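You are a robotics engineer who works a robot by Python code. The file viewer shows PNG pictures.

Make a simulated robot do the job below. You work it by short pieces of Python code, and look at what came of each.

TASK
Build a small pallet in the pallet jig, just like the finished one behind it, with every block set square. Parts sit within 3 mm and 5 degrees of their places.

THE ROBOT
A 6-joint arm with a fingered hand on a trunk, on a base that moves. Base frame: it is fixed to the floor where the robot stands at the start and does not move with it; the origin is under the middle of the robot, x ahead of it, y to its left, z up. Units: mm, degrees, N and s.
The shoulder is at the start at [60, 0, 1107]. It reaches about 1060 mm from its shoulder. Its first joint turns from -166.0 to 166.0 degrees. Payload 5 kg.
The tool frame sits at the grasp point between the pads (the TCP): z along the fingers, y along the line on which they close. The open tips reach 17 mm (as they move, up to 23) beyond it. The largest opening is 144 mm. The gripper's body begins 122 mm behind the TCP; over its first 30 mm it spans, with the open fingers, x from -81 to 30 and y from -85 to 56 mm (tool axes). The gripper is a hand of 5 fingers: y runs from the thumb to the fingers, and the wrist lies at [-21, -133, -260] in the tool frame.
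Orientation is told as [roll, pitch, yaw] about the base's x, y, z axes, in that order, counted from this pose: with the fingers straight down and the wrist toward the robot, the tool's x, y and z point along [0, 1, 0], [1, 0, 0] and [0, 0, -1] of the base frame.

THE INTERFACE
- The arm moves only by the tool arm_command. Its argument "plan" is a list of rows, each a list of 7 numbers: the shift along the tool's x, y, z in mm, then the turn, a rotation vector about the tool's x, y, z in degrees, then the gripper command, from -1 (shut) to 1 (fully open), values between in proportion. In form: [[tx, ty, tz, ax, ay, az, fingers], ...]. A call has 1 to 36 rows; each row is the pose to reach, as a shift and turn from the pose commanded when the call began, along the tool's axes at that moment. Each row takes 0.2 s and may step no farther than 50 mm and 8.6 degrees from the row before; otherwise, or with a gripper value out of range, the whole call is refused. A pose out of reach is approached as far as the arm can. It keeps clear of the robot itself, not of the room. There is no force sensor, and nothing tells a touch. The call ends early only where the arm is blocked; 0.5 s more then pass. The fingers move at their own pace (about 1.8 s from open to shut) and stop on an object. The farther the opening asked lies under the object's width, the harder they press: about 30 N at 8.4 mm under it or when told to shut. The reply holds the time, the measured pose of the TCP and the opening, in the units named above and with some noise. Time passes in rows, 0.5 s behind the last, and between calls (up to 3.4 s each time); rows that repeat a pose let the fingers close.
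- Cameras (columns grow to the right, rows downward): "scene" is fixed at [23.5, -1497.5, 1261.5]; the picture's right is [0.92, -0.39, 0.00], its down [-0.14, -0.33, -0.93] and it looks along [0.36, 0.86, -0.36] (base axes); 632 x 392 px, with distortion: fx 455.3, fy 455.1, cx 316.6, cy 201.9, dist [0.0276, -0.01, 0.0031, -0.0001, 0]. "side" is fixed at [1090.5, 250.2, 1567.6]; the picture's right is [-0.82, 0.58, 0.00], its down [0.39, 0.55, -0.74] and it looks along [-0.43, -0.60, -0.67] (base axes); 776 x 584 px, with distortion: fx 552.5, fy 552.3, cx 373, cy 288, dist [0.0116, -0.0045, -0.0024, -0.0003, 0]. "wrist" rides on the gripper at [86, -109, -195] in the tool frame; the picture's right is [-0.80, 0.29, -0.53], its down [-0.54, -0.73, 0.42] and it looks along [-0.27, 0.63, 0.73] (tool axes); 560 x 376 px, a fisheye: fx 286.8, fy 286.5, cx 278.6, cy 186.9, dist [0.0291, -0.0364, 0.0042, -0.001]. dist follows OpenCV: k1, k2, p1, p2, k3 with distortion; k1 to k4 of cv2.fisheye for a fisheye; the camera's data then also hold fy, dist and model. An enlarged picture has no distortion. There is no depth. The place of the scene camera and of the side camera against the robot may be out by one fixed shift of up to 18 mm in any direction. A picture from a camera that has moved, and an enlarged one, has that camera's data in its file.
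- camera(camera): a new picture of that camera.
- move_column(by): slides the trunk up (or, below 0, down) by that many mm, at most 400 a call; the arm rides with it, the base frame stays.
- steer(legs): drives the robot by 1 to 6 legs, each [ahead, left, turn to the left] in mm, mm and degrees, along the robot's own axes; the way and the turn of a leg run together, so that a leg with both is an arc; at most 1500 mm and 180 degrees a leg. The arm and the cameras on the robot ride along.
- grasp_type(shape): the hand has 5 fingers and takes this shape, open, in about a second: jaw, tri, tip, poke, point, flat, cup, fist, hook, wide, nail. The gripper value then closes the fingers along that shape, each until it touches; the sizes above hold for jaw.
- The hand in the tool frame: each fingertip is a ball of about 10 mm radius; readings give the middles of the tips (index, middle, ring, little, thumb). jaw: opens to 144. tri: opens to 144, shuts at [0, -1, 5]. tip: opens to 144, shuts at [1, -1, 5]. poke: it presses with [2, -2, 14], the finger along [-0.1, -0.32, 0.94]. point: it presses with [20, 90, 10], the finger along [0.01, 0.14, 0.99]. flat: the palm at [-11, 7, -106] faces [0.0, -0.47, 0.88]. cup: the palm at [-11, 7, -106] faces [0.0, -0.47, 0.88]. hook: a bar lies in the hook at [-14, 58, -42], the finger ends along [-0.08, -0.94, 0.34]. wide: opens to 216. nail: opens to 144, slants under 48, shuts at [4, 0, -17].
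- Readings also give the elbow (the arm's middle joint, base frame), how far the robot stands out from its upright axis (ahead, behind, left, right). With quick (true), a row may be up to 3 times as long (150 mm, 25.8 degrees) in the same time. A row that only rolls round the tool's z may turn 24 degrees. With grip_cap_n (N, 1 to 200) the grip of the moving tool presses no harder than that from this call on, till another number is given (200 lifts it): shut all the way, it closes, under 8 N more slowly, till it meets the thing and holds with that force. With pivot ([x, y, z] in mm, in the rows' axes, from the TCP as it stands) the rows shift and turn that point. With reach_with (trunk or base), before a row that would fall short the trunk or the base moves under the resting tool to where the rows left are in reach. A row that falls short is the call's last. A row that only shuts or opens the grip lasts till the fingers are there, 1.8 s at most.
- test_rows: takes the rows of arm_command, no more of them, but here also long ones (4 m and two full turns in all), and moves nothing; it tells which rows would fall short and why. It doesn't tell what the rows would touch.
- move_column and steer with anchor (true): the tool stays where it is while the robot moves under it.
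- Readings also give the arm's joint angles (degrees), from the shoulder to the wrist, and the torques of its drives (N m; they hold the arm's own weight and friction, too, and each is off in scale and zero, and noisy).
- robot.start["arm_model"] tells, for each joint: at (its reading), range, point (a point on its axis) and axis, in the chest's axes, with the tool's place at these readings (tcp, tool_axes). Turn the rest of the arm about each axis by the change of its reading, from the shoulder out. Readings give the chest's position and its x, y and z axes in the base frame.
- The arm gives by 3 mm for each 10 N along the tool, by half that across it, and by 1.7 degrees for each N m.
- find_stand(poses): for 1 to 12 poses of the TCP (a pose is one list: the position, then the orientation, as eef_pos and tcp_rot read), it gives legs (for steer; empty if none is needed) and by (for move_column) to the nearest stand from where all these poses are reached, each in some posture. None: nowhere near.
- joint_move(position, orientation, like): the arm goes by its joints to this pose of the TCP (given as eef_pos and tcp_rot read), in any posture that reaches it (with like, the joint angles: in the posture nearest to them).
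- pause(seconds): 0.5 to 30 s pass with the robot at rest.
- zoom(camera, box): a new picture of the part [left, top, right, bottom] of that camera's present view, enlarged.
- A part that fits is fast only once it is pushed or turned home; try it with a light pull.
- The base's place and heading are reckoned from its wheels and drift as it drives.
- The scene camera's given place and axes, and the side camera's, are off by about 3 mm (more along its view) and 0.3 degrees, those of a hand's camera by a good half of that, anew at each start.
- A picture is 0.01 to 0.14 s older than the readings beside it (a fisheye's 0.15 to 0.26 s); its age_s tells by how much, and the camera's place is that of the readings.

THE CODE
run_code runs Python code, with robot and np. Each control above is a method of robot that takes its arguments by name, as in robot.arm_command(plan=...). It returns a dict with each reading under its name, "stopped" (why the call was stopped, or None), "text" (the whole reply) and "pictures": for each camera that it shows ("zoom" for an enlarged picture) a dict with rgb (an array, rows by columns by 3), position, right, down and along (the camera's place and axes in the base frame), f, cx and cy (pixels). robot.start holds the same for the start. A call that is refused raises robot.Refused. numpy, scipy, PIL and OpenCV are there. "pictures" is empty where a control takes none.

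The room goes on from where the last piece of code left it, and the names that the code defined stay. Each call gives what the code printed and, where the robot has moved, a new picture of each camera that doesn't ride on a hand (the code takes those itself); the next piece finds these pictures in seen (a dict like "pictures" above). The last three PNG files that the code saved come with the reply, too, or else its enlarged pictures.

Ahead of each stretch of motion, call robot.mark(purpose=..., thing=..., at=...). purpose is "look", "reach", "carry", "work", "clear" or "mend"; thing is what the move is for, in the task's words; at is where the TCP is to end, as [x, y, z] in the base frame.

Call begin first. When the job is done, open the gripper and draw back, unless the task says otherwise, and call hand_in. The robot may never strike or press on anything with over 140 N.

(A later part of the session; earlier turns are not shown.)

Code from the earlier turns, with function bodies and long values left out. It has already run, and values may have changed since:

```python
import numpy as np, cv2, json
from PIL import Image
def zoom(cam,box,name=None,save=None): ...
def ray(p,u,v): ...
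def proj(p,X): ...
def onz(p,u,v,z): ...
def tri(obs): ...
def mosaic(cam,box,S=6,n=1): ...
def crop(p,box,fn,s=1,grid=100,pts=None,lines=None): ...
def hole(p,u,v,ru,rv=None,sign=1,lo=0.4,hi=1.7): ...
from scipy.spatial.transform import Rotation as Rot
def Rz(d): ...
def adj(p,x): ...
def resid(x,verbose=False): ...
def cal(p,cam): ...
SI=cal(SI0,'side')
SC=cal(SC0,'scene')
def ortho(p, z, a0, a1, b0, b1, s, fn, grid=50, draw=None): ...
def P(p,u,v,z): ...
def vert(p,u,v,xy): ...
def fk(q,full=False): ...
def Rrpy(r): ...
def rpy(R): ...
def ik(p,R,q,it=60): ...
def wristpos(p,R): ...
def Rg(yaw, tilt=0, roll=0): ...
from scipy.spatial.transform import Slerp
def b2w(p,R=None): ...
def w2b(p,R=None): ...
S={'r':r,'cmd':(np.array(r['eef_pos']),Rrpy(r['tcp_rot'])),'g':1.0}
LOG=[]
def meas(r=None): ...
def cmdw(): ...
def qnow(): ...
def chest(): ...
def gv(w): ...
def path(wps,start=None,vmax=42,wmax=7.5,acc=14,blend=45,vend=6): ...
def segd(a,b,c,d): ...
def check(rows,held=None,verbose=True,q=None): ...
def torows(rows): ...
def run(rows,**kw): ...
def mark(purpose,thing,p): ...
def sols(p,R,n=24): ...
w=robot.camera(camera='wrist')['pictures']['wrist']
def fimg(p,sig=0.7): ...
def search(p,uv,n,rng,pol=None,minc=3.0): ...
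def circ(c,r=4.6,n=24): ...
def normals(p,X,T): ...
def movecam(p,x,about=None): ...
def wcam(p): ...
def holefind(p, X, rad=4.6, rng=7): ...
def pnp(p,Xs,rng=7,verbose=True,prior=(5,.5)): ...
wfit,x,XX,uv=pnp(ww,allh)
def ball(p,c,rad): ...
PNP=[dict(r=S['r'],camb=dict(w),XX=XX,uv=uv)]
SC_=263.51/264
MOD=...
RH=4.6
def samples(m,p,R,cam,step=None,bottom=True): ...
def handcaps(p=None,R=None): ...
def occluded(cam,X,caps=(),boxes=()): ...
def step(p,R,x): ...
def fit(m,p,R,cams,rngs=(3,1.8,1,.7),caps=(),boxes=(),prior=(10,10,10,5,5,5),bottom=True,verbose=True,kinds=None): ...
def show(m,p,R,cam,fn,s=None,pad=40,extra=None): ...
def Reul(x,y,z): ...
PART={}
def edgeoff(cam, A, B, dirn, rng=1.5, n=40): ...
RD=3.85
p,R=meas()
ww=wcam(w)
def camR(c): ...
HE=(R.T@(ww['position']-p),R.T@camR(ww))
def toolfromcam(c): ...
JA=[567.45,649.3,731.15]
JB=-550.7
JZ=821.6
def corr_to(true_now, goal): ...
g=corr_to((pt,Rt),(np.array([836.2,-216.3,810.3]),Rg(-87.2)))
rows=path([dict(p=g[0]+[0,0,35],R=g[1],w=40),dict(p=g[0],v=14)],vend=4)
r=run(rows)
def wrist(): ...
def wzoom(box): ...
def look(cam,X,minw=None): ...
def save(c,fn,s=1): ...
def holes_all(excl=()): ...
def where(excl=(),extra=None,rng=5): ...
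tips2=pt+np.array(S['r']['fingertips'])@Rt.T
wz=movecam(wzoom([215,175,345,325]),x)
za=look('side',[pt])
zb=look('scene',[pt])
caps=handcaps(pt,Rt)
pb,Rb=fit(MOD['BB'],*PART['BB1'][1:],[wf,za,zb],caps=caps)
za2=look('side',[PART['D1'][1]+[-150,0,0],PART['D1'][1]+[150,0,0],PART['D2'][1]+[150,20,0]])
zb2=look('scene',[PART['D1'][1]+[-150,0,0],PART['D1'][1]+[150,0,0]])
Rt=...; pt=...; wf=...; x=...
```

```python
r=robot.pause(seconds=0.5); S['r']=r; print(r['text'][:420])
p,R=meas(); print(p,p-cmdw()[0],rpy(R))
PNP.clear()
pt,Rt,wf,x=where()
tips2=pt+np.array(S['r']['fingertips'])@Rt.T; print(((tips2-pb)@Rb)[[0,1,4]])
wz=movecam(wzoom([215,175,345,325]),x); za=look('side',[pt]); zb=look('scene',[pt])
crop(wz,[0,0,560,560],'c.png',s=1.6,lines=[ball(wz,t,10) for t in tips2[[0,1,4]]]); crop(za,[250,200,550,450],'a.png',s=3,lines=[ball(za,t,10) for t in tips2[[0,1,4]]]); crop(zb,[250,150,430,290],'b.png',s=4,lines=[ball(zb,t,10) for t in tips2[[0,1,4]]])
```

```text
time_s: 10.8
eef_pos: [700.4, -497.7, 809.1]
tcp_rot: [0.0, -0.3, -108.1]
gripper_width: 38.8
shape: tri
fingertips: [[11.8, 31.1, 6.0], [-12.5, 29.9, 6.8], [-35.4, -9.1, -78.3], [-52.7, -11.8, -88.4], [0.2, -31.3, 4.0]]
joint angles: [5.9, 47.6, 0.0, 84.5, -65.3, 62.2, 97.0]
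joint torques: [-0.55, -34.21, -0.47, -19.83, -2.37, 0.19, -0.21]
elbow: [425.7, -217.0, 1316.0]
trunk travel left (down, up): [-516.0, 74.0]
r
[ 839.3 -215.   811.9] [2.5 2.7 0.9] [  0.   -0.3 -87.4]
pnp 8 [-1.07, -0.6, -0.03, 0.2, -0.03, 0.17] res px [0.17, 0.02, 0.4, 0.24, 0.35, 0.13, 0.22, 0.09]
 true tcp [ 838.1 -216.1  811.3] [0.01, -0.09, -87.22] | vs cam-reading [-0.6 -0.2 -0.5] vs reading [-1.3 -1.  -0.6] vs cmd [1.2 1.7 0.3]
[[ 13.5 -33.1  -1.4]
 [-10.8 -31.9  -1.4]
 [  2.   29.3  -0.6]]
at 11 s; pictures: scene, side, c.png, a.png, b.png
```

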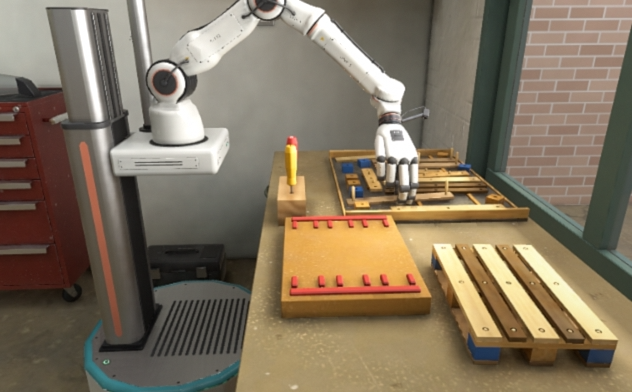

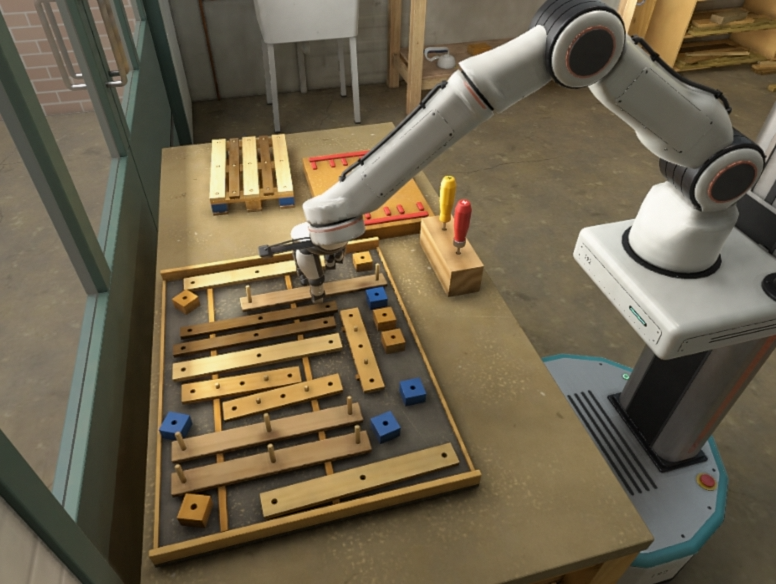

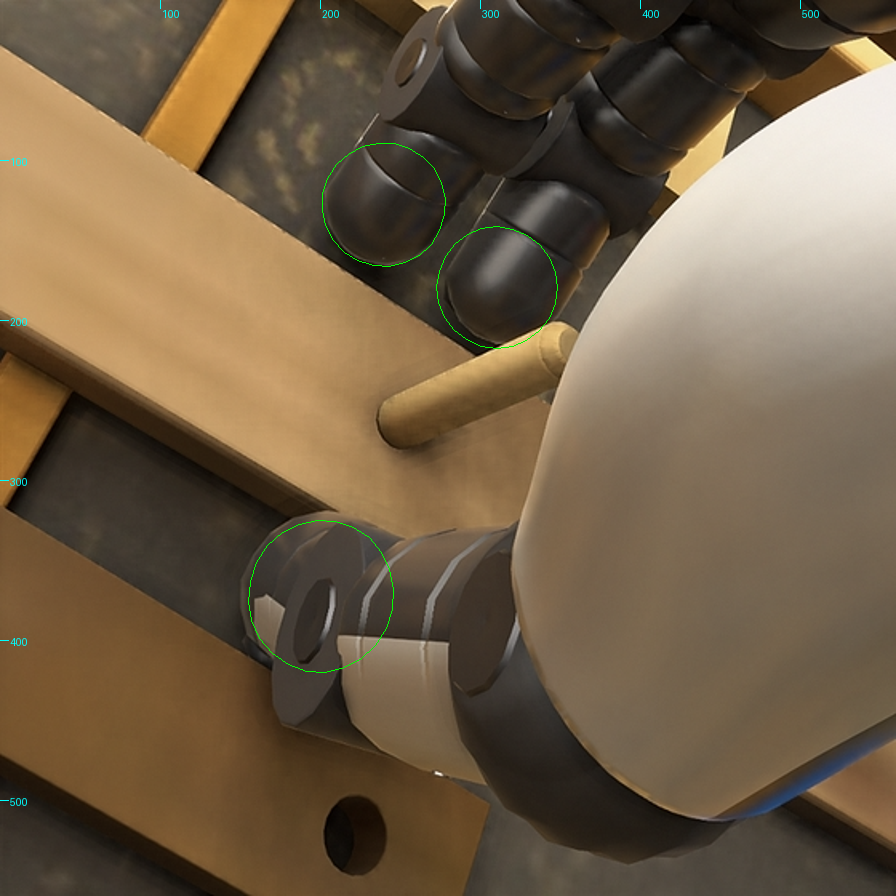

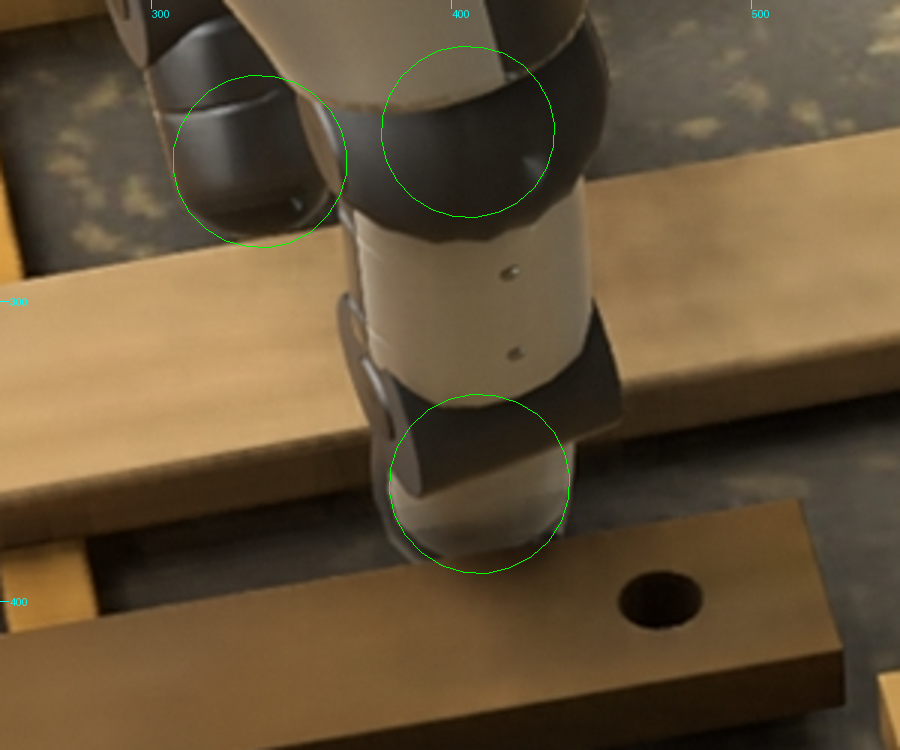

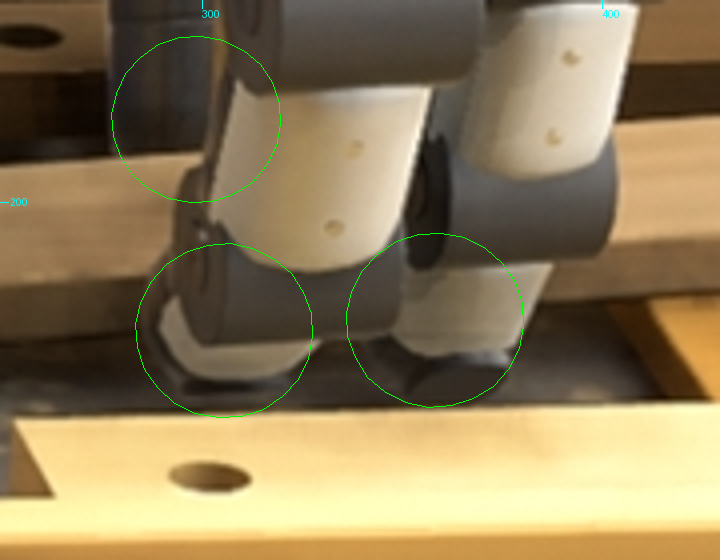

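```python
pc,Rc=cmdw(); pc=pc+[0,0.5,-2]
mark('reach','bottom board of the pallet',pc)
r=run([(pc,Rc,S['g']),(pc,Rc,S['g']),(pc,Rc,-1.),(pc,Rc,-1.)],grip_cap_n=12); print(r['fingertips'])
pt,Rt,wf,x=where()
tips2=pt+np.array(S['r']['fingertips'])@Rt.T
def span(k,p=None,R=None):
    t=PART[k][0]; p=PART[k][1] if p is None else p; R=PART[k][2] if R is None else R; m=MOD[t]
    return np.array([p+R@[sx*m['L']/2,sy*m['W']/2,z] for sx in (-1,1) for sy in (-1,1) for z in (-m['H'],max([0]+[h for _,h in m['dow']]))])
za=look('side',span('BB1')); zb=look('scene',span('BB1'))
pb,Rb=fit(MOD['BB'],*PART['BB1'][1:],[wf,za,zb],caps=handcaps(pt,Rt),rngs=(4,3,1.8,1,.7))
print(((tips2-pb)@Rb)[[0,1,4]])
show(MOD['BB'],pb,Rb,za,'a.png'); show(MOD['BB'],pb,Rb,zb,'b.png'); save(wzoom([215,175,345,325]),'c.png',1.3)
```

```text
t 12.6 at [ 837.5 -214.8  809.8] [  0.   -0.3 -87.4] err [0.7 2.5 0.8] [0.07, 0.07, 0.11] w 31.5 stopped None
[[12.3, 25.4, 5.9], [-11.9, 26.2, 5.2], [-34.6, -9.5, -87.4], [-51.0, -10.6, -94.9], [-0.2, -27.5, 3.8]]
pnp 9 [-1.86, -1.66, -0.75, 0.21, 0.03, 0.09] res px [0.13, 0.04, 2.56, 0.81, 0.26, 0.34, 0.11, 0.18, 0.02]
 true tcp [ 837.9 -216.   809.1] [0.01, -0.04, -87.21] | vs cam-reading [-1.8 -1.1 -1.1] vs reading [ 0.4 -1.2 -0.7] vs cmd [1.  1.3 0.1]
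  fit [836.21, -216.39, 807.48] rot [1.43, -1.66, 2.88] n [168, 261, 210] inl 0.80 med 0.11 sd [0.08, 0.08, 0.06, 0.2, 0.04, 0.05]
[[ 13.8 -25.2  -4. ]
 [-10.3 -26.   -2.6]
 [  1.5  27.7  -2.9]]
at 13 s; pictures: scene, side, a.png, b.png, c.png
```

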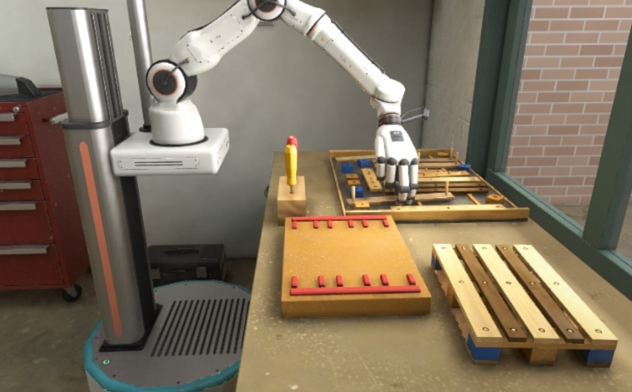

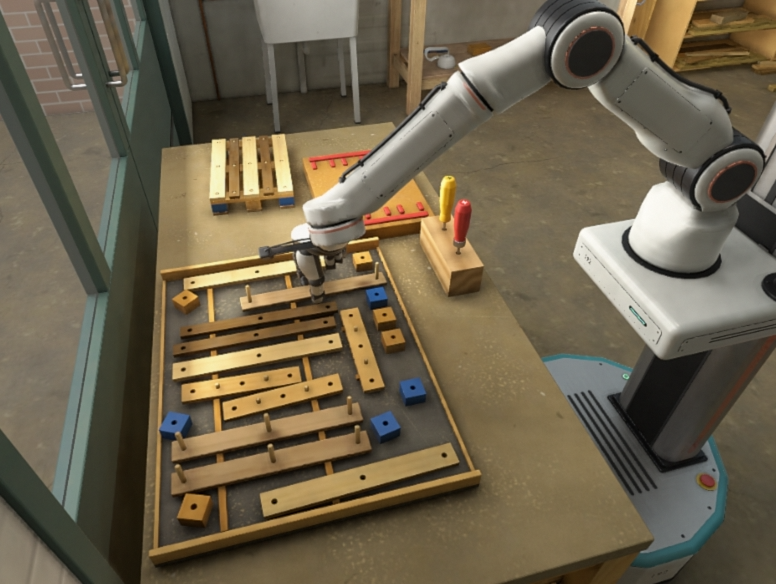

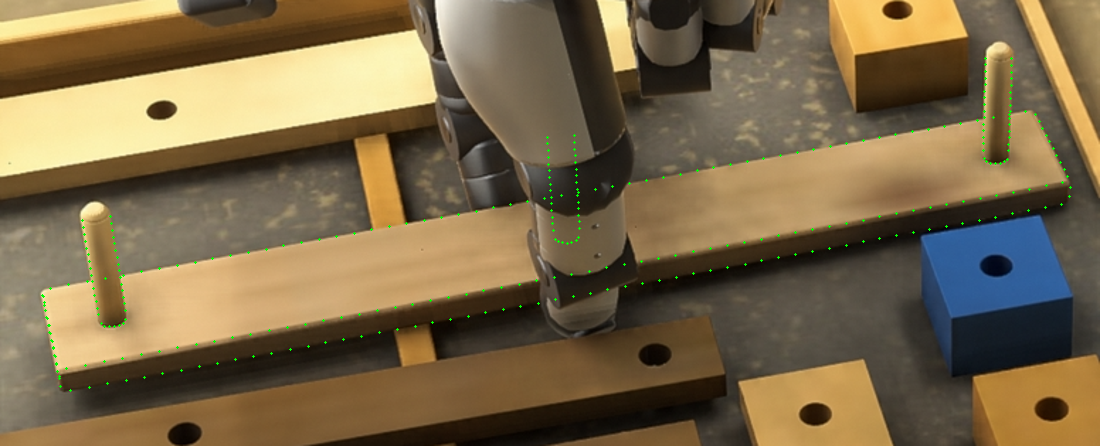

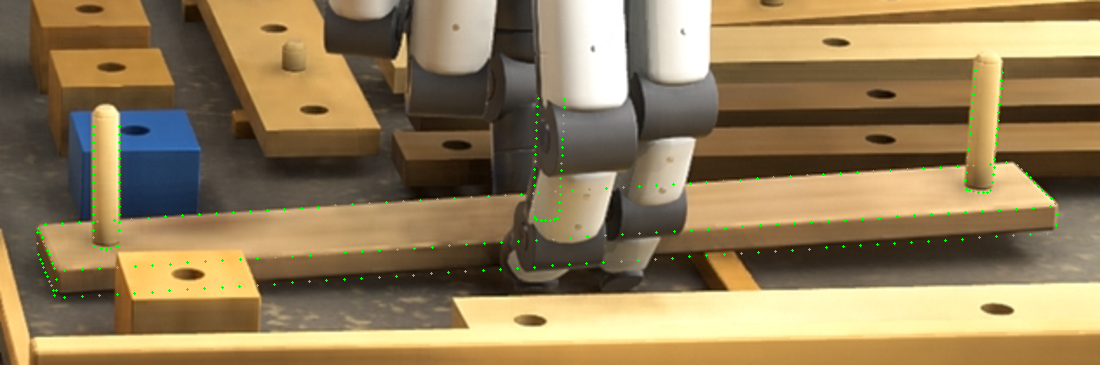

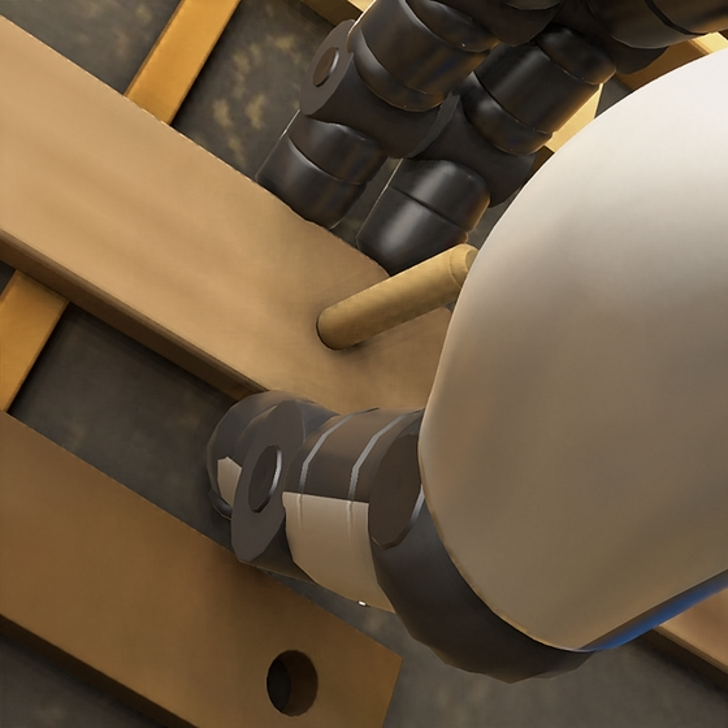

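```python
def hold(rows,n=2): return rows+[rows[-1]]*n
def inhand(tool,part): return tool[1].T@(part[0]-tool[0]),tool[1].T@part[1]
def toolfor(goal,ih): R=goal[1]@ih[1].T; return goal[0]-R@ih[0],R
def partat(tool,ih): return tool[0]+tool[1]@ih[0],tool[1]@ih[1]
def heldcaps(t,ih):
    m=MOD[t]; f=lambda x,z:tuple(ih[0]+ih[1]@[x,0,z]); L=max(m['L']/2-15,1)
    return [(f(-L,-5),f(L,-5),26)]+[(f(x,0),f(x,h),5) for x,h in m['dow']]
def obstacles(excl=()):
    B=[]
    for k,(t,p,R) in PART.items():
        if k in excl: continue
        m=MOD[t]; B.append((k,p+R@[0,0,-m['H']/2],R,np.array([m['L'],m['W'],m['H']])/2))
        for x,h in m['dow']: B.append((k+'d',p+R@[x,0,h/2],R,np.array([4,4,h/2])))
    I=np.eye(3)
    B+=[('wallR',np.array([902,-328.5,806.]),I,np.array([234,4.5,20])),('wallL',np.array([902,258,806.]),I,np.array([234,4.5,20])),('holder',np.array([536,-244.5,820.]),I,np.array([35,95,34])),
        ('jig',np.array([649.2,-550.6,803.6]),I,np.array([130,180,18])),('pallet',np.array([918.1,-711.3,810.]),Rz(-4),np.array([100,150,25])),('floor',np.array([902,-35,789.5]),I,np.array([234,295,3.5])),
        ('sdY',np.array([536,-289.4,917.]),I,np.array([15,15,63])),('sdR',np.array([538.4,-200,917.]),I,np.array([15,15,63]))]
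    return B
def boxd(X,B):
    best=(1e9,None)
    for k,c,R,h in B:
        q=np.abs((X-c)@R)-h; d=(np.linalg.norm(np.maximum(q,0),axis=1)+np.minimum(q.max(1),0)).min()
        if d<best[0]: best=(round(float(d),1),k)
    return best
def sweep(rows,k=None,ih=None):
    B=obstacles([k]); out=[]
    if k:
        m=MOD[PART[k][0]]; X=np.array([[x,y,-m['H']] for x in np.linspace(-m['L']/2,m['L']/2,int(m['L']/7)) for y in (-m['W']/2,0,m['W']/2)])@ih[1].T+ih[0]
    for p,R,g in rows:
        w=(g+1)/2*142.3; w=max(w,MOD[PART[k][0]]['W']-3) if k else w
        T=np.array([[12.5,w/2+10,5.5],[-12.5,w/2+10,6],[0,-w/2-11,4]])
        d=boxd(T@R.T+p,B); out.append((round(d[0]-10),d[1])+((boxd(X@R.T+p,B)) if k else ()))
    print('sweep',' '.join('|'.join(str(x) for x in o) for o in out))
Rb_=Reul(0.4,-1.66,2.88)
IH=inhand((pt,Rt),(pb,Rb_)); print(IH[0],Rot.from_matrix(IH[1]).as_euler('xyz',degrees=True))
goal=(np.array([JA[0],JB,JZ+9+17]),Rz(90))
tg=toolfor(goal,IH); print(tg[0],rpy(tg[1]))
pc,Rc=cmdw()
rows=hold(path([dict(p=pc+[0,0,80],v=25,r=35),dict(p=(760,-420,915),R=Rg(-48),r=100),dict(p=tg[0]+[12,0,45],R=tg[1],r=35),dict(p=tg[0],v=20)],vmax=42))
check(rows,heldcaps('BB',IH)); sweep(rows,'BB1',IH)
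```

```text
[-1.7  0.3  1.6] [-179.6    1.6   -0.1]
[ 567.1 -548.9  849.2] [-1.6 -0.4 -0.1]
rows 21 qmin [   6.1   27.6   85.7  -65.2   14.9 -119. ] qmax [ 67.   46.  102.5  42.4  65.4  96.6] 
  qend [  67.    40.3   91.6   39.8   50.8 -119. ] min|q5| 14.9 ikerr 0.0 maxdq 41.9 reach 615.0 clear 44 (18, 8)
sweep 10|D1|15.1|floor 27|D1|26.7|K1 50|D1|42.8|K1 67|W1|57.2|K1 60|wallR|55.5|wallR 58|wallR|59.9|wallR 65|wallR|67.7|wallR 69|wallR|71.8|jig 72|jig|73.7|jig 72|jig|74.3|jig 71|jig|73.7|jig 69|jig|72.0|jig 66|jig|69.6|jig 63|jig|67.2|jig 60|jig|64.4|holder 55|jig|60.0|jig 40|jig|45.4|jig 22|jig|27.4|jig 12|jig|17.5|jig 12|jig|17.5|jig 12|jig|17.5|jig
at 13 s; pictures: none, as the robot has not moved
```

```python
def path(wps,start=None,vmax=42,wmax=7.5,acc=14,blend=45,vend=6,qmax=20,q0=None,g0=None):
    p0,Rs=start or cmdw()
    Ps=[np.array(p0,float)]+[np.array(w['p'],float) for w in wps]
    Rs=[Rs];Gs=[S['g'] if g0 is None else g0]
    for w in wps: Rs.append(w.get('R',Rs[-1])); Gs.append(gv(w['w']) if 'w' in w else w.get('g',Gs[-1]))
    ang=[np.degrees(Rot.from_matrix(Rs[i].T@Rs[i+1]).magnitude()) for i in range(len(wps))]
    Ln=[max(np.linalg.norm(Ps[i+1]-Ps[i]),ang[i]*1.0,0.05) for i in range(len(wps))]
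    cum=np.r_[0,np.cumsum(Ln)]; sl=Slerp(cum,Rot.from_matrix(np.array(Rs))); Ps=np.array(Ps)
    def lin(s):
        s=np.clip(s,0,cum[-1]); return np.array([np.interp(s,cum,Ps[:,k]) for k in range(3)]),sl(s),np.interp(s,cum,Gs)
    n=int(max(60,cum[-1]/2)); ss=np.linspace(0,cum[-1],n); D=[]
    for s in ss:
        p,R,g=lin(s)
        for i in range(1,len(wps)):
            b=min(wps[i-1].get('r',blend),Ln[i-1]*(.5 if i>1 else .85),Ln[i]*(.5 if i<len(wps)-1 else .85))
            if abs(s-cum[i])<b:
                t=(s-cum[i]+b)/(2*b); A,RA,_=lin(cum[i]-b); C,RC,_=lin(cum[i]+b); B=Ps[i]; RB=Rot.from_matrix(Rs[i])
                p=(1-t)**2*A+2*t*(1-t)*B+t*t*C
                R=RB*Rot.from_rotvec((1-t)**2*(RB.inv()*RA).as_rotvec()+t*t*(RB.inv()*RC).as_rotvec())
        D.append((p,R,g))
    pp=np.array([d[0] for d in D]); rr=Rot.concatenate([d[1] for d in D]); gg=np.array([d[2] for d in D])
    dl=np.linalg.norm(np.diff(pp,axis=0),axis=1); da=np.degrees((rr[:-1].inv()*rr[1:]).magnitude())
    cp,cR=chest(); q=qnow() if q0 is None else q0; ii=np.unique(np.r_[np.arange(0,n,4),n-1]); Q=[]
    for i in ii: q,e=ik(cR.T@(pp[i]-cp),cR.T@rr[int(i)].as_matrix(),q,it=12); Q.append(q)
    rate=np.abs(np.diff(np.array(Q),axis=0)).max(1)/np.diff(ii); dq=np.interp(np.arange(n-1)+.5,(ii[1:]+ii[:-1])/2,rate)
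    seg=np.clip(np.searchsorted(cum,ss[1:])-1,0,len(wps)-1); vm=np.array([wps[i].get('v',vmax) for i in seg])
    ds=np.maximum(dl,1e-3); v=np.minimum(vm,np.minimum(ds*wmax/np.maximum(da,1e-9),ds*qmax/np.maximum(dq,1e-9)))
    v[0]=min(v[0],vend*1.5); v[-1]=min(v[-1],vend)
    for i in range(1,len(v)): v[i]=min(v[i],np.sqrt(v[i-1]**2+2*acc*ds[i]))
    for i in range(len(v)-2,-1,-1): v[i]=min(v[i],np.sqrt(v[i+1]**2+2*acc*ds[i]))
    T=np.r_[0,np.cumsum(ds/v)]; N=int(np.ceil(T[-1])); tt=np.linspace(0,T[-1],N+1)[1:]; sl2=Slerp(T,rr)
    return [(np.array([np.interp(t,T,pp[:,k]) for k in range(3)]),sl2(min(t,T[-1])).as_matrix(),float(np.interp(t,T,gg))) for t in tt]
rows=hold(path([dict(p=pc+[0,0,85],v=25,r=40),dict(p=(800,-450,905),R=Rg(-35),r=120),dict(p=tg[0]+[10,0,45],R=tg[1],r=35),dict(p=tg[0],v=20)],vmax=42))
o=check(rows,heldcaps('BB',IH)); sweep(rows,'BB1',IH)
assert o[:,6].max()<1 and o[:,7].max()<25
mark('carry','bottom board of the pallet',tg[0])
r=run(rows); print(r['fingertips'])
def seeheld(k,ih,rngs=(5,3,1.8,1,.7),wr=True,**kw):
    t=PART[k][0]; tool=meas(); p,R=partat(tool,ih)
    za=look('side',span(k,p,R)); zb=look('scene',span(k,p,R))
    bx=[(MOD[v[0]],v[1],v[2]) for kk,v in PART.items() if kk!=k and np.linalg.norm(v[1]-p)<330]
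    print(' expect',p,Rot.from_matrix(R).as_euler('xyz',degrees=True).round(2).tolist())
    p,R=fit(MOD[t],p,R,[za,zb],caps=handcaps(*tool),boxes=bx,rngs=rngs,**kw)
    show(MOD[t],p,R,za,'a.png',pad=70); show(MOD[t],p,R,zb,'b.png',pad=70)
    S['cams']=[za,zb]
    return p,R
pb,Rb=seeheld('BB1',IH); save(wrist(),'c.png',2)
```

```text
rows 23 qmin [   6.1   33.2   85.7  -65.2   17.3 -119. ] qmax [67.  46.  94.9 40.2 65.4 96.6] 
  qend [  67.    40.3   91.6   39.8   50.8 -119. ] min|q5| 17.3 ikerr 0.0 maxdq 19.7 reach 615.0 clear 44 (20, 8)
sweep 10|D1|15.4|floor 28|D1|27.4|K1 52|D1|44.3|K1 68|W1|59.6|K1 60|wallR|55.9|wallR 56|wallR|57.8|wallR 60|wallR|62.4|wallR 62|wallR|64.8|jig 66|jig|65.8|jig 66|jig|66.4|jig 66|jig|66.7|jig 65|jig|66.8|jig 65|jig|66.8|jig 64|jig|66.6|jig 63|jig|65.8|jig 61|jig|64.7|jig 59|jig|63.7|jig 54|jig|59.1|jig 40|jig|45.4|jig 22|jig|27.5|jig 12|jig|17.5|jig 12|jig|17.5|jig 12|jig|17.5|jig
t 18.0 at [ 566.1 -547.8  850.2] [-1.4 -0.4  0. ] err [-1.   1.1  1. ] [0.25, 0.05, 0.09] w 31.5 stopped None
[[12.3, 25.4, 5.9], [-13.3, 24.7, 4.6], [-34.6, -6.9, -93.6], [-52.0, -7.3, -100.0], [-0.2, -27.5, 3.8]]
 expect [ 566.4 -549.5  848.6] [0.05, -0.25, 90.09]
  fit [568.71, -549.9, 847.83] rot [0.04, -0.59, 89.51] n [179, 149] inl 0.78 med 0.20 sd [0.14, 0.69, 0.16, 0.19, 0.33, 0.06]
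at 18 s; pictures: scene, side, a.png, b.png, c.png
```

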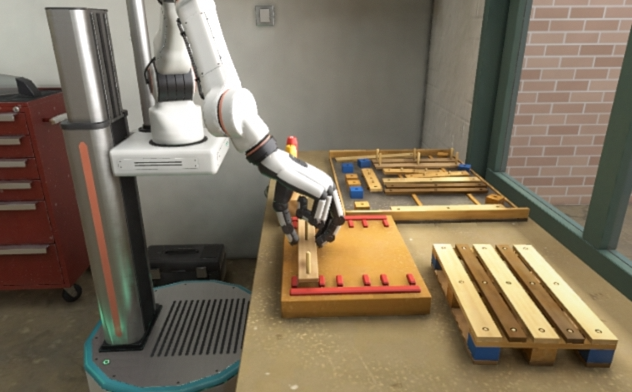

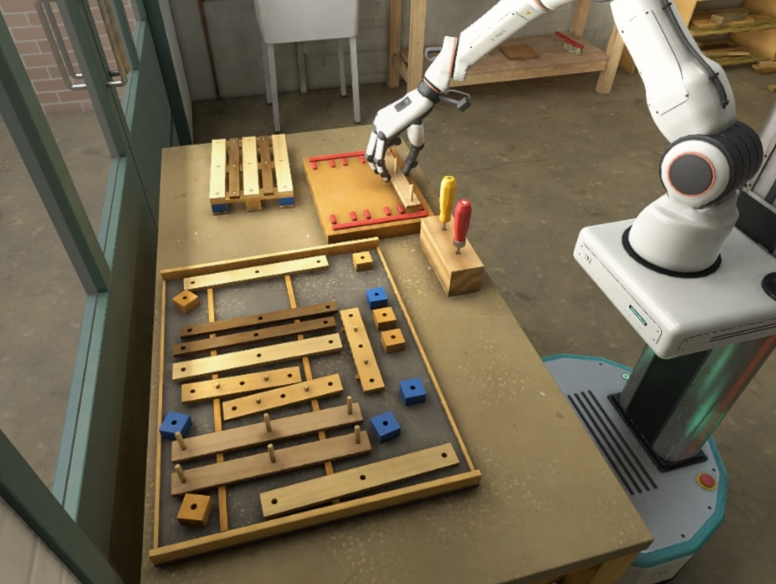

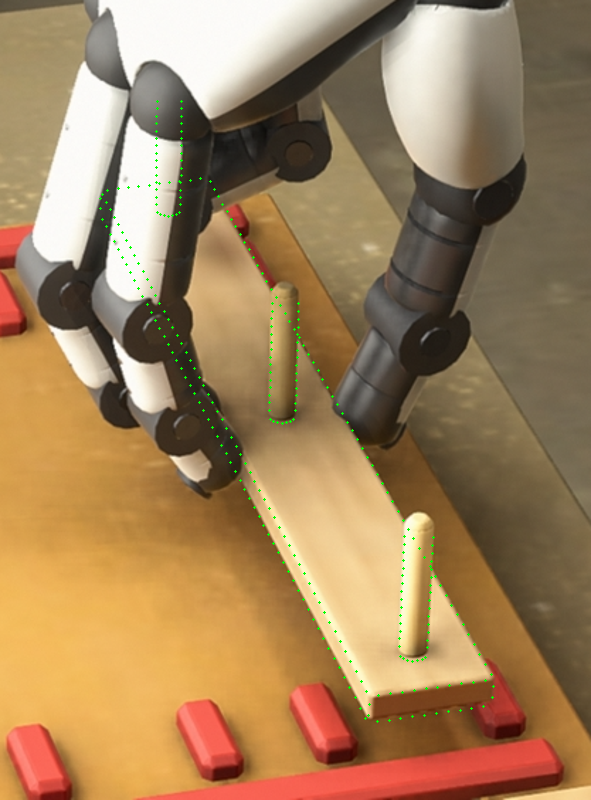

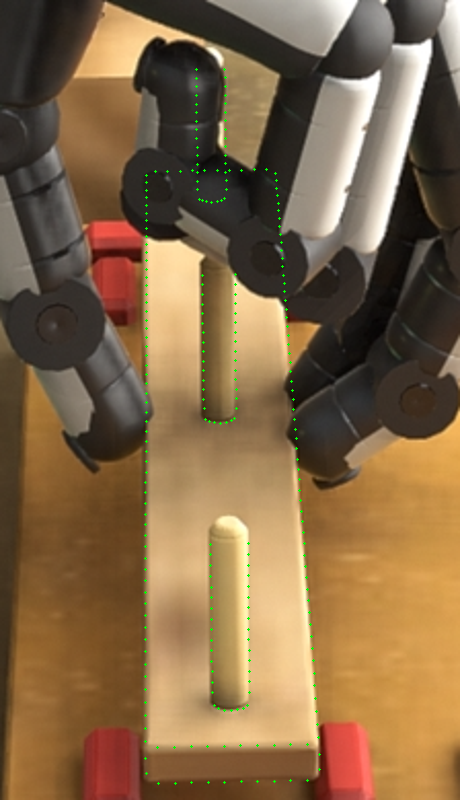

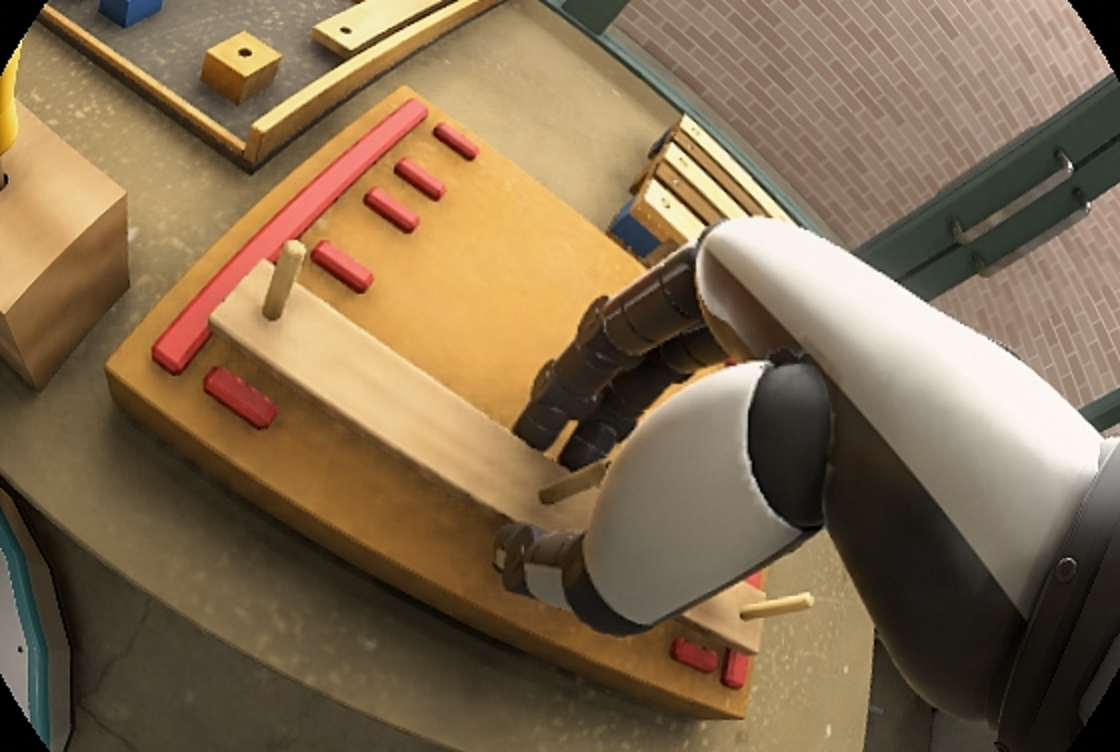

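```python
def samples(m,p,R,cam,step=None,bottom=True):
    c=R.T@(cam['position']-p); ins=m.get('ins',0); L,W,H=m['L']/2-ins,m['W']/2-ins,m['H']-ins; X=[];T=[];K=[]
    step=step or (3 if m['L']<50 else 5)
    lo=np.array([-L,-W,-H]);hi=np.array([L,W,-ins]); vis=lambda ax,sg:(c[ax]>hi[ax]) if sg else (c[ax]<lo[ax])
    for ax in range(3):
        o1,o2=[k for k in range(3) if k!=ax]
        for s1 in (0,1):
            for s2 in (0,1):
                if not(vis(o1,s1) or vis(o2,s2)): continue
                isb=(ax<2 and s2==0)
                if isb and not bottom: continue
                ln=hi[ax]-lo[ax]; n=max(2,int((ln-4)/(step if ln>50 else 2)))
                for t in np.linspace(lo[ax]+2.5,hi[ax]-2.5,n):
                    q=np.zeros(3);q[ax]=t;q[o1]=(lo,hi)[s1][o1];q[o2]=(lo,hi)[s2][o2];X.append(q);T.append(np.eye(3)[ax]);K.append(3 if (isb or ins) else 0)
    if c[2]>0:
        for x in m['holes']:
            a,b=circ((x,0,0),RH,24); X+=list(a);T+=list(b);K+=[1]*24
    for x,h in m['dow']:
        d=c[:2]-[x,0]; d/=np.linalg.norm(d); e=np.array([-d[1],d[0],0])
        for z in np.arange(2,h-3,2):
            for sg in (-1,1): X.append(np.array([x,0,z])+sg*RD*e);T.append(np.array([0,0,1.])*sg);K.append(2)
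        for a in np.linspace(-1.0,1.0,11):
            v=np.cos(a)*np.r_[d,0]+np.sin(a)*e; X.append(np.array([x,0,0])+RD*v); T.append(np.cross([0,0,1.],v));K.append(2)
            X.append(np.array([x,0,h-.15])-2.45*v); T.append(np.cross([0,0,1.],v));K.append(2)
    return np.array(X),np.array(T),np.array(K)
MOD['BB'].update(L=300*SC_,W=36*SC_,H=9.,ins=.5)
for k in ['BB2','BB3']:
    t,p,R=PART[k]; bx=[(MOD[v[0]],v[1],v[2]) for kk,v in PART.items() if kk!=k and np.linalg.norm(v[1]-p)<330]
    p=p.copy();p[2]=809.1
    fit(MOD[t],p,np.eye(3),[SI,SC],boxes=bx,kinds=[2]); p,R=fit(MOD[t],p,np.eye(3),[SI,SC],boxes=bx); PART[k]=(t,p,R)
for k in ['W1','D1','D2','W2','W3','C1','C2','C3']:
    t,p,R=PART[k]; bx=[(MOD[v[0]],v[1],v[2]) for kk,v in PART.items() if kk!=k and np.linalg.norm(v[1]-p)<330]
    print(k,end=''); p,R=fit(MOD[t],p,R,[SI,SC],boxes=bx,rngs=(1.5,1,.7)); PART[k]=(t,p,R)
za,zb=S['cams']; caps=handcaps()
fit(MOD['BB'],pb,Rb,[za,zb],caps=caps,kinds=[2]); pb,Rb=fit(MOD['BB'],pb,Rb,[za,zb],caps=caps)
show(MOD['BB'],pb,Rb,za,'a.png',pad=70); show(MOD['BB'],pb,Rb,zb,'b.png',pad=70)
```

```text
fit [965.63, 95.29, 809.16] rot [0.41, -0.0, -0.14] n [180, 177] inl 0.96 med 0.09 sd [0.06, 0.15, 0.09, 0.36, 0.04, 0.06]
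  fit [965.61, 95.32, 809.19] rot [0.58, 0.0, -0.11] n [382, 364] inl 0.96 med 0.13 sd [0.06, 0.12, 0.08, 0.33, 0.04, 0.06]
  fit [965.71, 151.19, 809.14] rot [0.63, -0.01, -0.12] n [180, 174] inl 0.94 med 0.10 sd [0.06, 0.15, 0.1, 0.35, 0.05, 0.06]
  fit [965.7, 151.18, 809.12] rot [0.75, -0.01, -0.09] n [379, 318] inl 0.97 med 0.13 sd [0.06, 0.12, 0.09, 0.29, 0.05, 0.06]
W1  fit [945.03, -300.13, 809.14] rot [0.05, 0.0, 0.62] n [277, 217] inl 0.94 med 0.07 sd [0.09, 0.09, 0.06, 0.2, 0.03, 0.05]
D1  fit [952.79, -160.71, 809.07] rot [0.48, 0.01, -0.09] n [270, 249] inl 0.99 med 0.04 sd [0.08, 0.07, 0.05, 0.23, 0.03, 0.04]
D2  fit [965.2, -118.49, 809.07] rot [0.25, 0.03, -0.14] n [273, 214] inl 1.00 med 0.05 sd [0.09, 0.07, 0.05, 0.23, 0.03, 0.04]
W2  fit [965.27, -66.55, 809.12] rot [0.1, 0.0, -0.13] n [283, 241] inl 0.99 med 0.05 sd [0.07, 0.07, 0.05, 0.17, 0.03, 0.04]
W3  fit [840.71, 210.72, 807.65] rot [-0.02, -2.12, 3.06] n [283, 242] inl 0.98 med 0.04 sd [0.07, 0.05, 0.05, 0.18, 0.03, 0.03]
C1  fit [999.71, -11.95, 807.09] rot [0.1, -2.88, -0.24] n [260, 226] inl 0.97 med 0.07 sd [0.07, 0.07, 0.06, 0.23, 0.06, 0.08]
C2  fit [935.5, 32.27, 807.03] rot [0.28, 2.74, 1.35] n [275, 248] inl 0.99 med 0.07 sd [0.07, 0.07, 0.06, 0.26, 0.06, 0.07]
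C3  fit [782.65, -42.18, 809.1] rot [0.09, -0.0, -90.12] n [292, 288] inl 0.98 med 0.05 sd [0.05, 0.1, 0.07, 0.05, 0.36, 0.04]
  fit [568.44, -550.62, 848.33] rot [0.22, -0.59, 89.54] n [120, 93] inl 0.93 med 0.13 sd [0.19, 0.36, 0.12, 0.11, 0.47, 0.07]
  fit [568.59, -550.5, 848.28] rot [-0.01, -0.58, 89.54] n [240, 194] inl 0.93 med 0.11 sd [0.12, 0.35, 0.12, 0.11, 0.33, 0.05]
at 18 s; pictures: a.png, b.png
```

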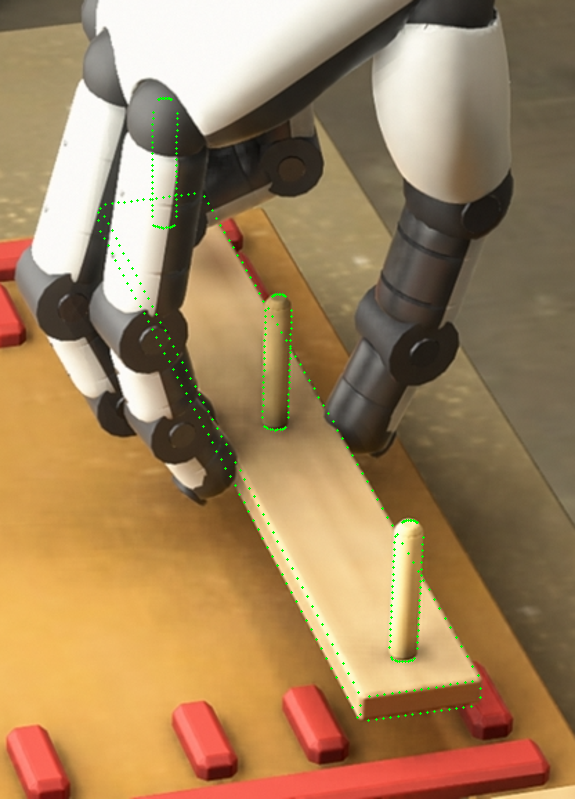

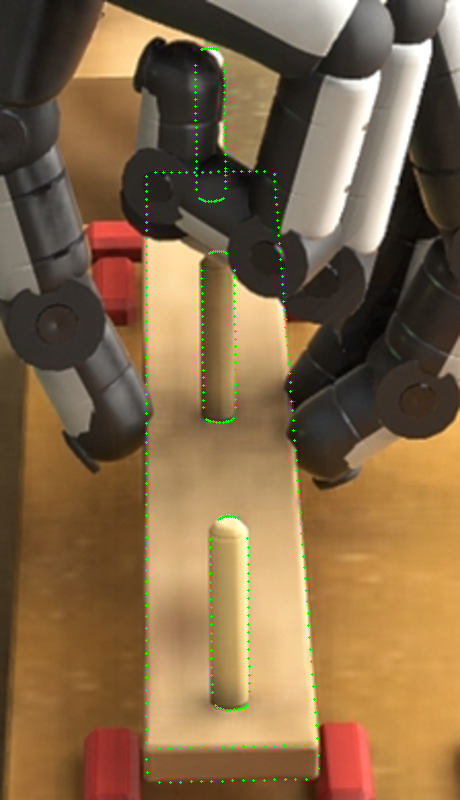

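```python
def lower(part,goal,above=8,v=8,n=2):
    g=corr_to(part,goal); pc,Rc=cmdw(); dz=pc[2]-g[0][2]
    wp=[dict(p=g[0]+[0,0,min(above,dz*.6)],R=g[1],v=12,r=3),dict(p=g[0],v=v)]
    return hold(path(wp,vend=3,acc=6),n),g
rows,g=lower((pb,Rb),(np.array([JA[0],JB,834.8]),Rz(90)))
IH=inhand(meas(),(pb,Rb)); print(len(rows))
mark('carry','bottom board of the pallet',g[0]); r=run(rows); print(r['fingertips'])
pb,Rb=seeheld('BB1',IH,rngs=(2.5,1.5,1,.7))
```

```text
5
t 19.1 at [ 566.  -548.2  838.8] [-1.8 -0.3  0.5] err [0.1 1.  3.1] [0.43, 0.13, 0.13] w 31.6 stopped None
[[12.3, 25.4, 5.9], [-13.2, 25.9, 4.4], [-34.6, -6.9, -93.6], [-52.0, -7.3, -100.0], [-0.2, -27.5, 3.8]]
 expect [ 568.5 -550.8  836.9] [0.08, -0.18, 90.04]
  fit [567.98, -550.68, 836.39] rot [0.03, -0.18, 90.07] n [237, 235] inl 0.93 med 0.11 sd [0.1, 0.34, 0.12, 0.11, 0.31, 0.05]
at 19 s; pictures: scene, side, a.png, b.png
```

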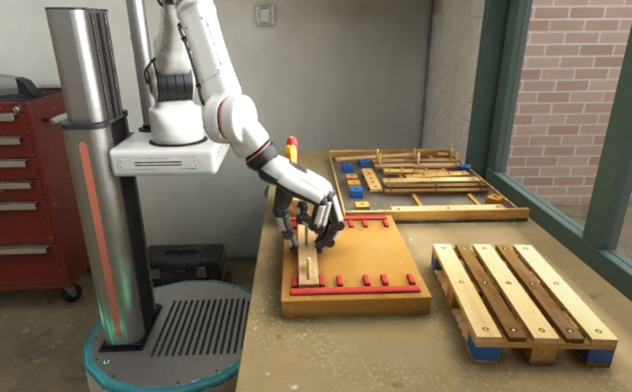

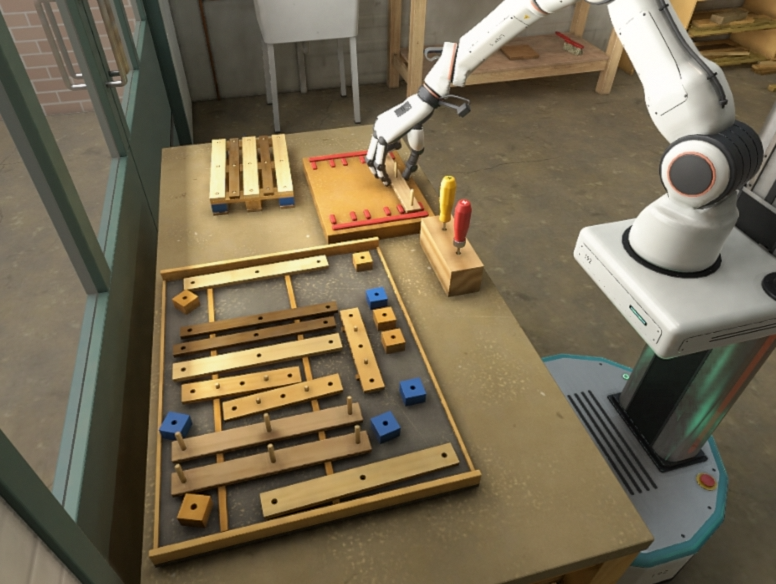

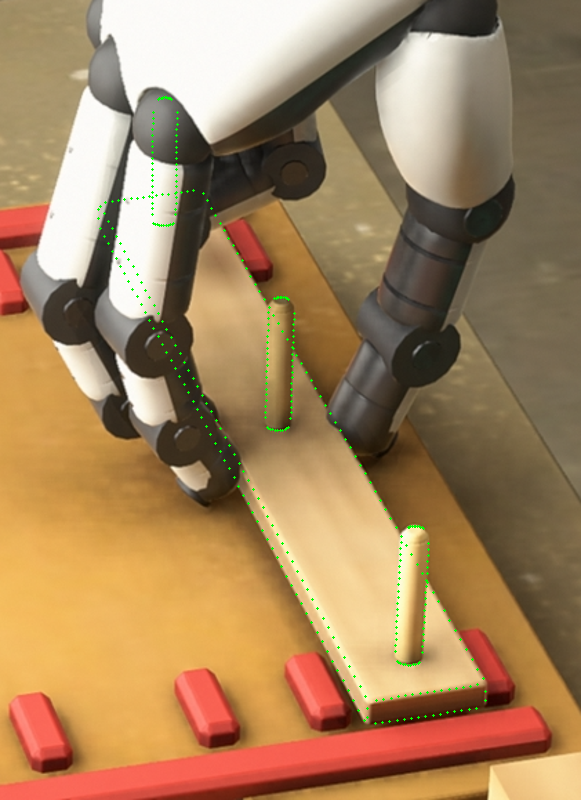

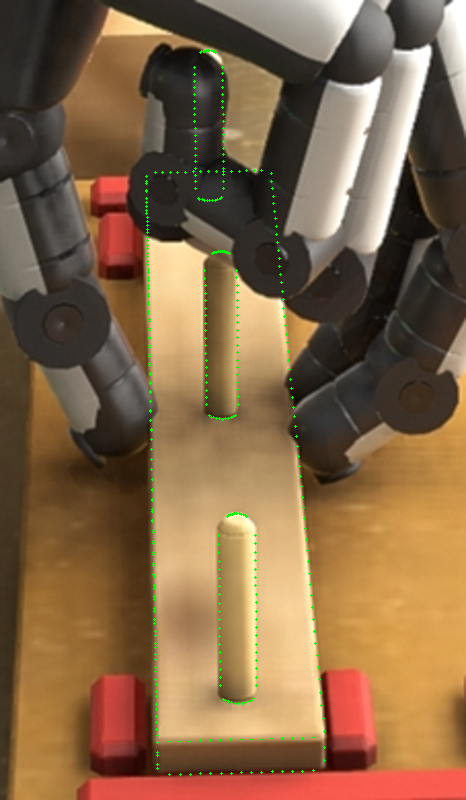

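```python
def release(w,thing,up=0.8):
    pc,Rc=cmdw(); mark('clear',thing,pc)
    return run([(pc+[0,0,up],Rc,S['g']),(pc+[0,0,up],Rc,gv(w))] if False else [(pc,Rc,gv(w)),(pc,Rc,gv(w))])
release(48,'bottom board of the pallet')
PART['BB1']=('BB',np.array([JA[0],JB,JZ+9]),Rz(90))
pc,Rc=cmdw()
tgt=np.array([915,95.3-1.5,833])
rows=hold(path([dict(p=pc+[0,0,85],v=25,r=35),dict(p=(790,-430,925),R=Rg(-35),r=120,w=41),dict(p=(890,-50,925),R=Rg(-85),r=100),dict(p=tgt+[0,0,70],R=Rg(-90.1),r=35),dict(p=tgt,v=20)],vmax=46))
o=check(rows); sweep(rows)
assert o[:,6].max()<1 and o[:,7].max()<25
print(robot.test_rows(plan=torows(rows))['text'])
mark('reach','bottom board of the pallet',tgt); r=run(rows); print(r['fingertips'],r['joint angles'],r['trunk travel left (down, up)'])
pt,Rt,wf,x=where(['BB2'])
def refit(k,cams=None,rngs=(3,1.8,1,.7),**kw):
    t,p,R=PART[k]; cams=cams or [look('side',span(k)),look('scene',span(k))]
    bx=[(MOD[v[0]],v[1],v[2]) for kk,v in PART.items() if kk!=k and np.linalg.norm(v[1]-p)<330]
    print(k,end=''); p,R=fit(MOD[t],p,R,cams,caps=handcaps(),boxes=bx,rngs=rngs,**kw); PART[k]=(t,p,R); return cams
cams=refit('BB1'); show(MOD['BB'],*PART['BB1'][1:],cams[0],'a.png',pad=70); show(MOD['BB'],*PART['BB1'][1:],cams[1],'b.png',pad=70); save(wf,'c.png',2)
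```

```text
t 20.8 at [ 566.9 -547.8  839.7] [-1.9 -0.3  0.4] err [0.9 1.3 4. ] [0.33, 0.13, 0.02] w 50.5 stopped None
rows 29 qmin [ -19.4   29.3   42.6  -68.2   19.1 -119.4] qmax [ 66.8  68.3  97.1  39.9 106.   86.3] 
  qend [-19.4  68.3  42.6 -66.4 101.9  86.3] min|q5| 19.1 ikerr 0.0 maxdq 19.7 reach 741.0 clear 129 (5, 7)
sweep 10|BB1 20|BB1d 27|BB1d 35|BB1d 43|BB1d 74|BB1d 86|jig 86|jig 87|jig 87|jig 89|jig 87|wallR 85|wallR 83|wallR 91|wallR 102|D1 102|D1 100|D1 99|D2 92|C2d 84|C2d 67|BB2d 57|BB2d 42|BB2d 34|BB2d 21|BB3 12|BB3 12|BB3 12|BB3
every row is in reach
fingertips at the last pose, as now bent (base frame): [[880.0, -271.0, 826.0], [857.0, -261.0, 825.0], [852.0, -213.0, 910.0], [837.0, -206.0, 921.0], [894.0, -200.0, 827.0]]
t 27.5 at [916.4  95.7 832.8] [ -0.1  -0.1 -89.9] err [ 1.4  1.9 -0.2] [-0.1, 0.1, 0.2] w 42.6 stopped None
[[11.8, 31.5, 5.1], [-13.1, 31.0, 5.4], [-35.3, -10.2, -78.1], [-50.7, -10.9, -86.5], [-0.4, -31.7, 3.9]] [-19.4, 68.7, 0.0, 41.8, -66.6, 102.4, 85.7] [-516.0, 74.0]
pnp 18 [-1.4, 0.9, -0.41, 0.13, 0.02, 0.07] res px [0.07, 0.12, 0.05, 0.26, 0.42, 0.04, 0.06, 0.08, 0.11, 0.11, 0.09, 0.08, 0.08, 0.05, 0.38, 0.03, 0.07, 0.15]
 true tcp [914.8  97.  833.3] [-0.11, 0.07, -89.78] | vs cam-reading [-1.3  1.2 -0.6] vs reading [-1.5  1.2  0.5] vs cmd [-0.2  3.2  0.3]
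BB1  fit [567.35, -550.87, 830.94] rot [-0.25, 0.02, 89.74] n [370, 321] inl 0.91 med 0.12 sd [0.08, 0.15, 0.09, 0.05, 0.23, 0.03]
at 28 s; pictures: scene, side, a.png, b.png, c.png
```

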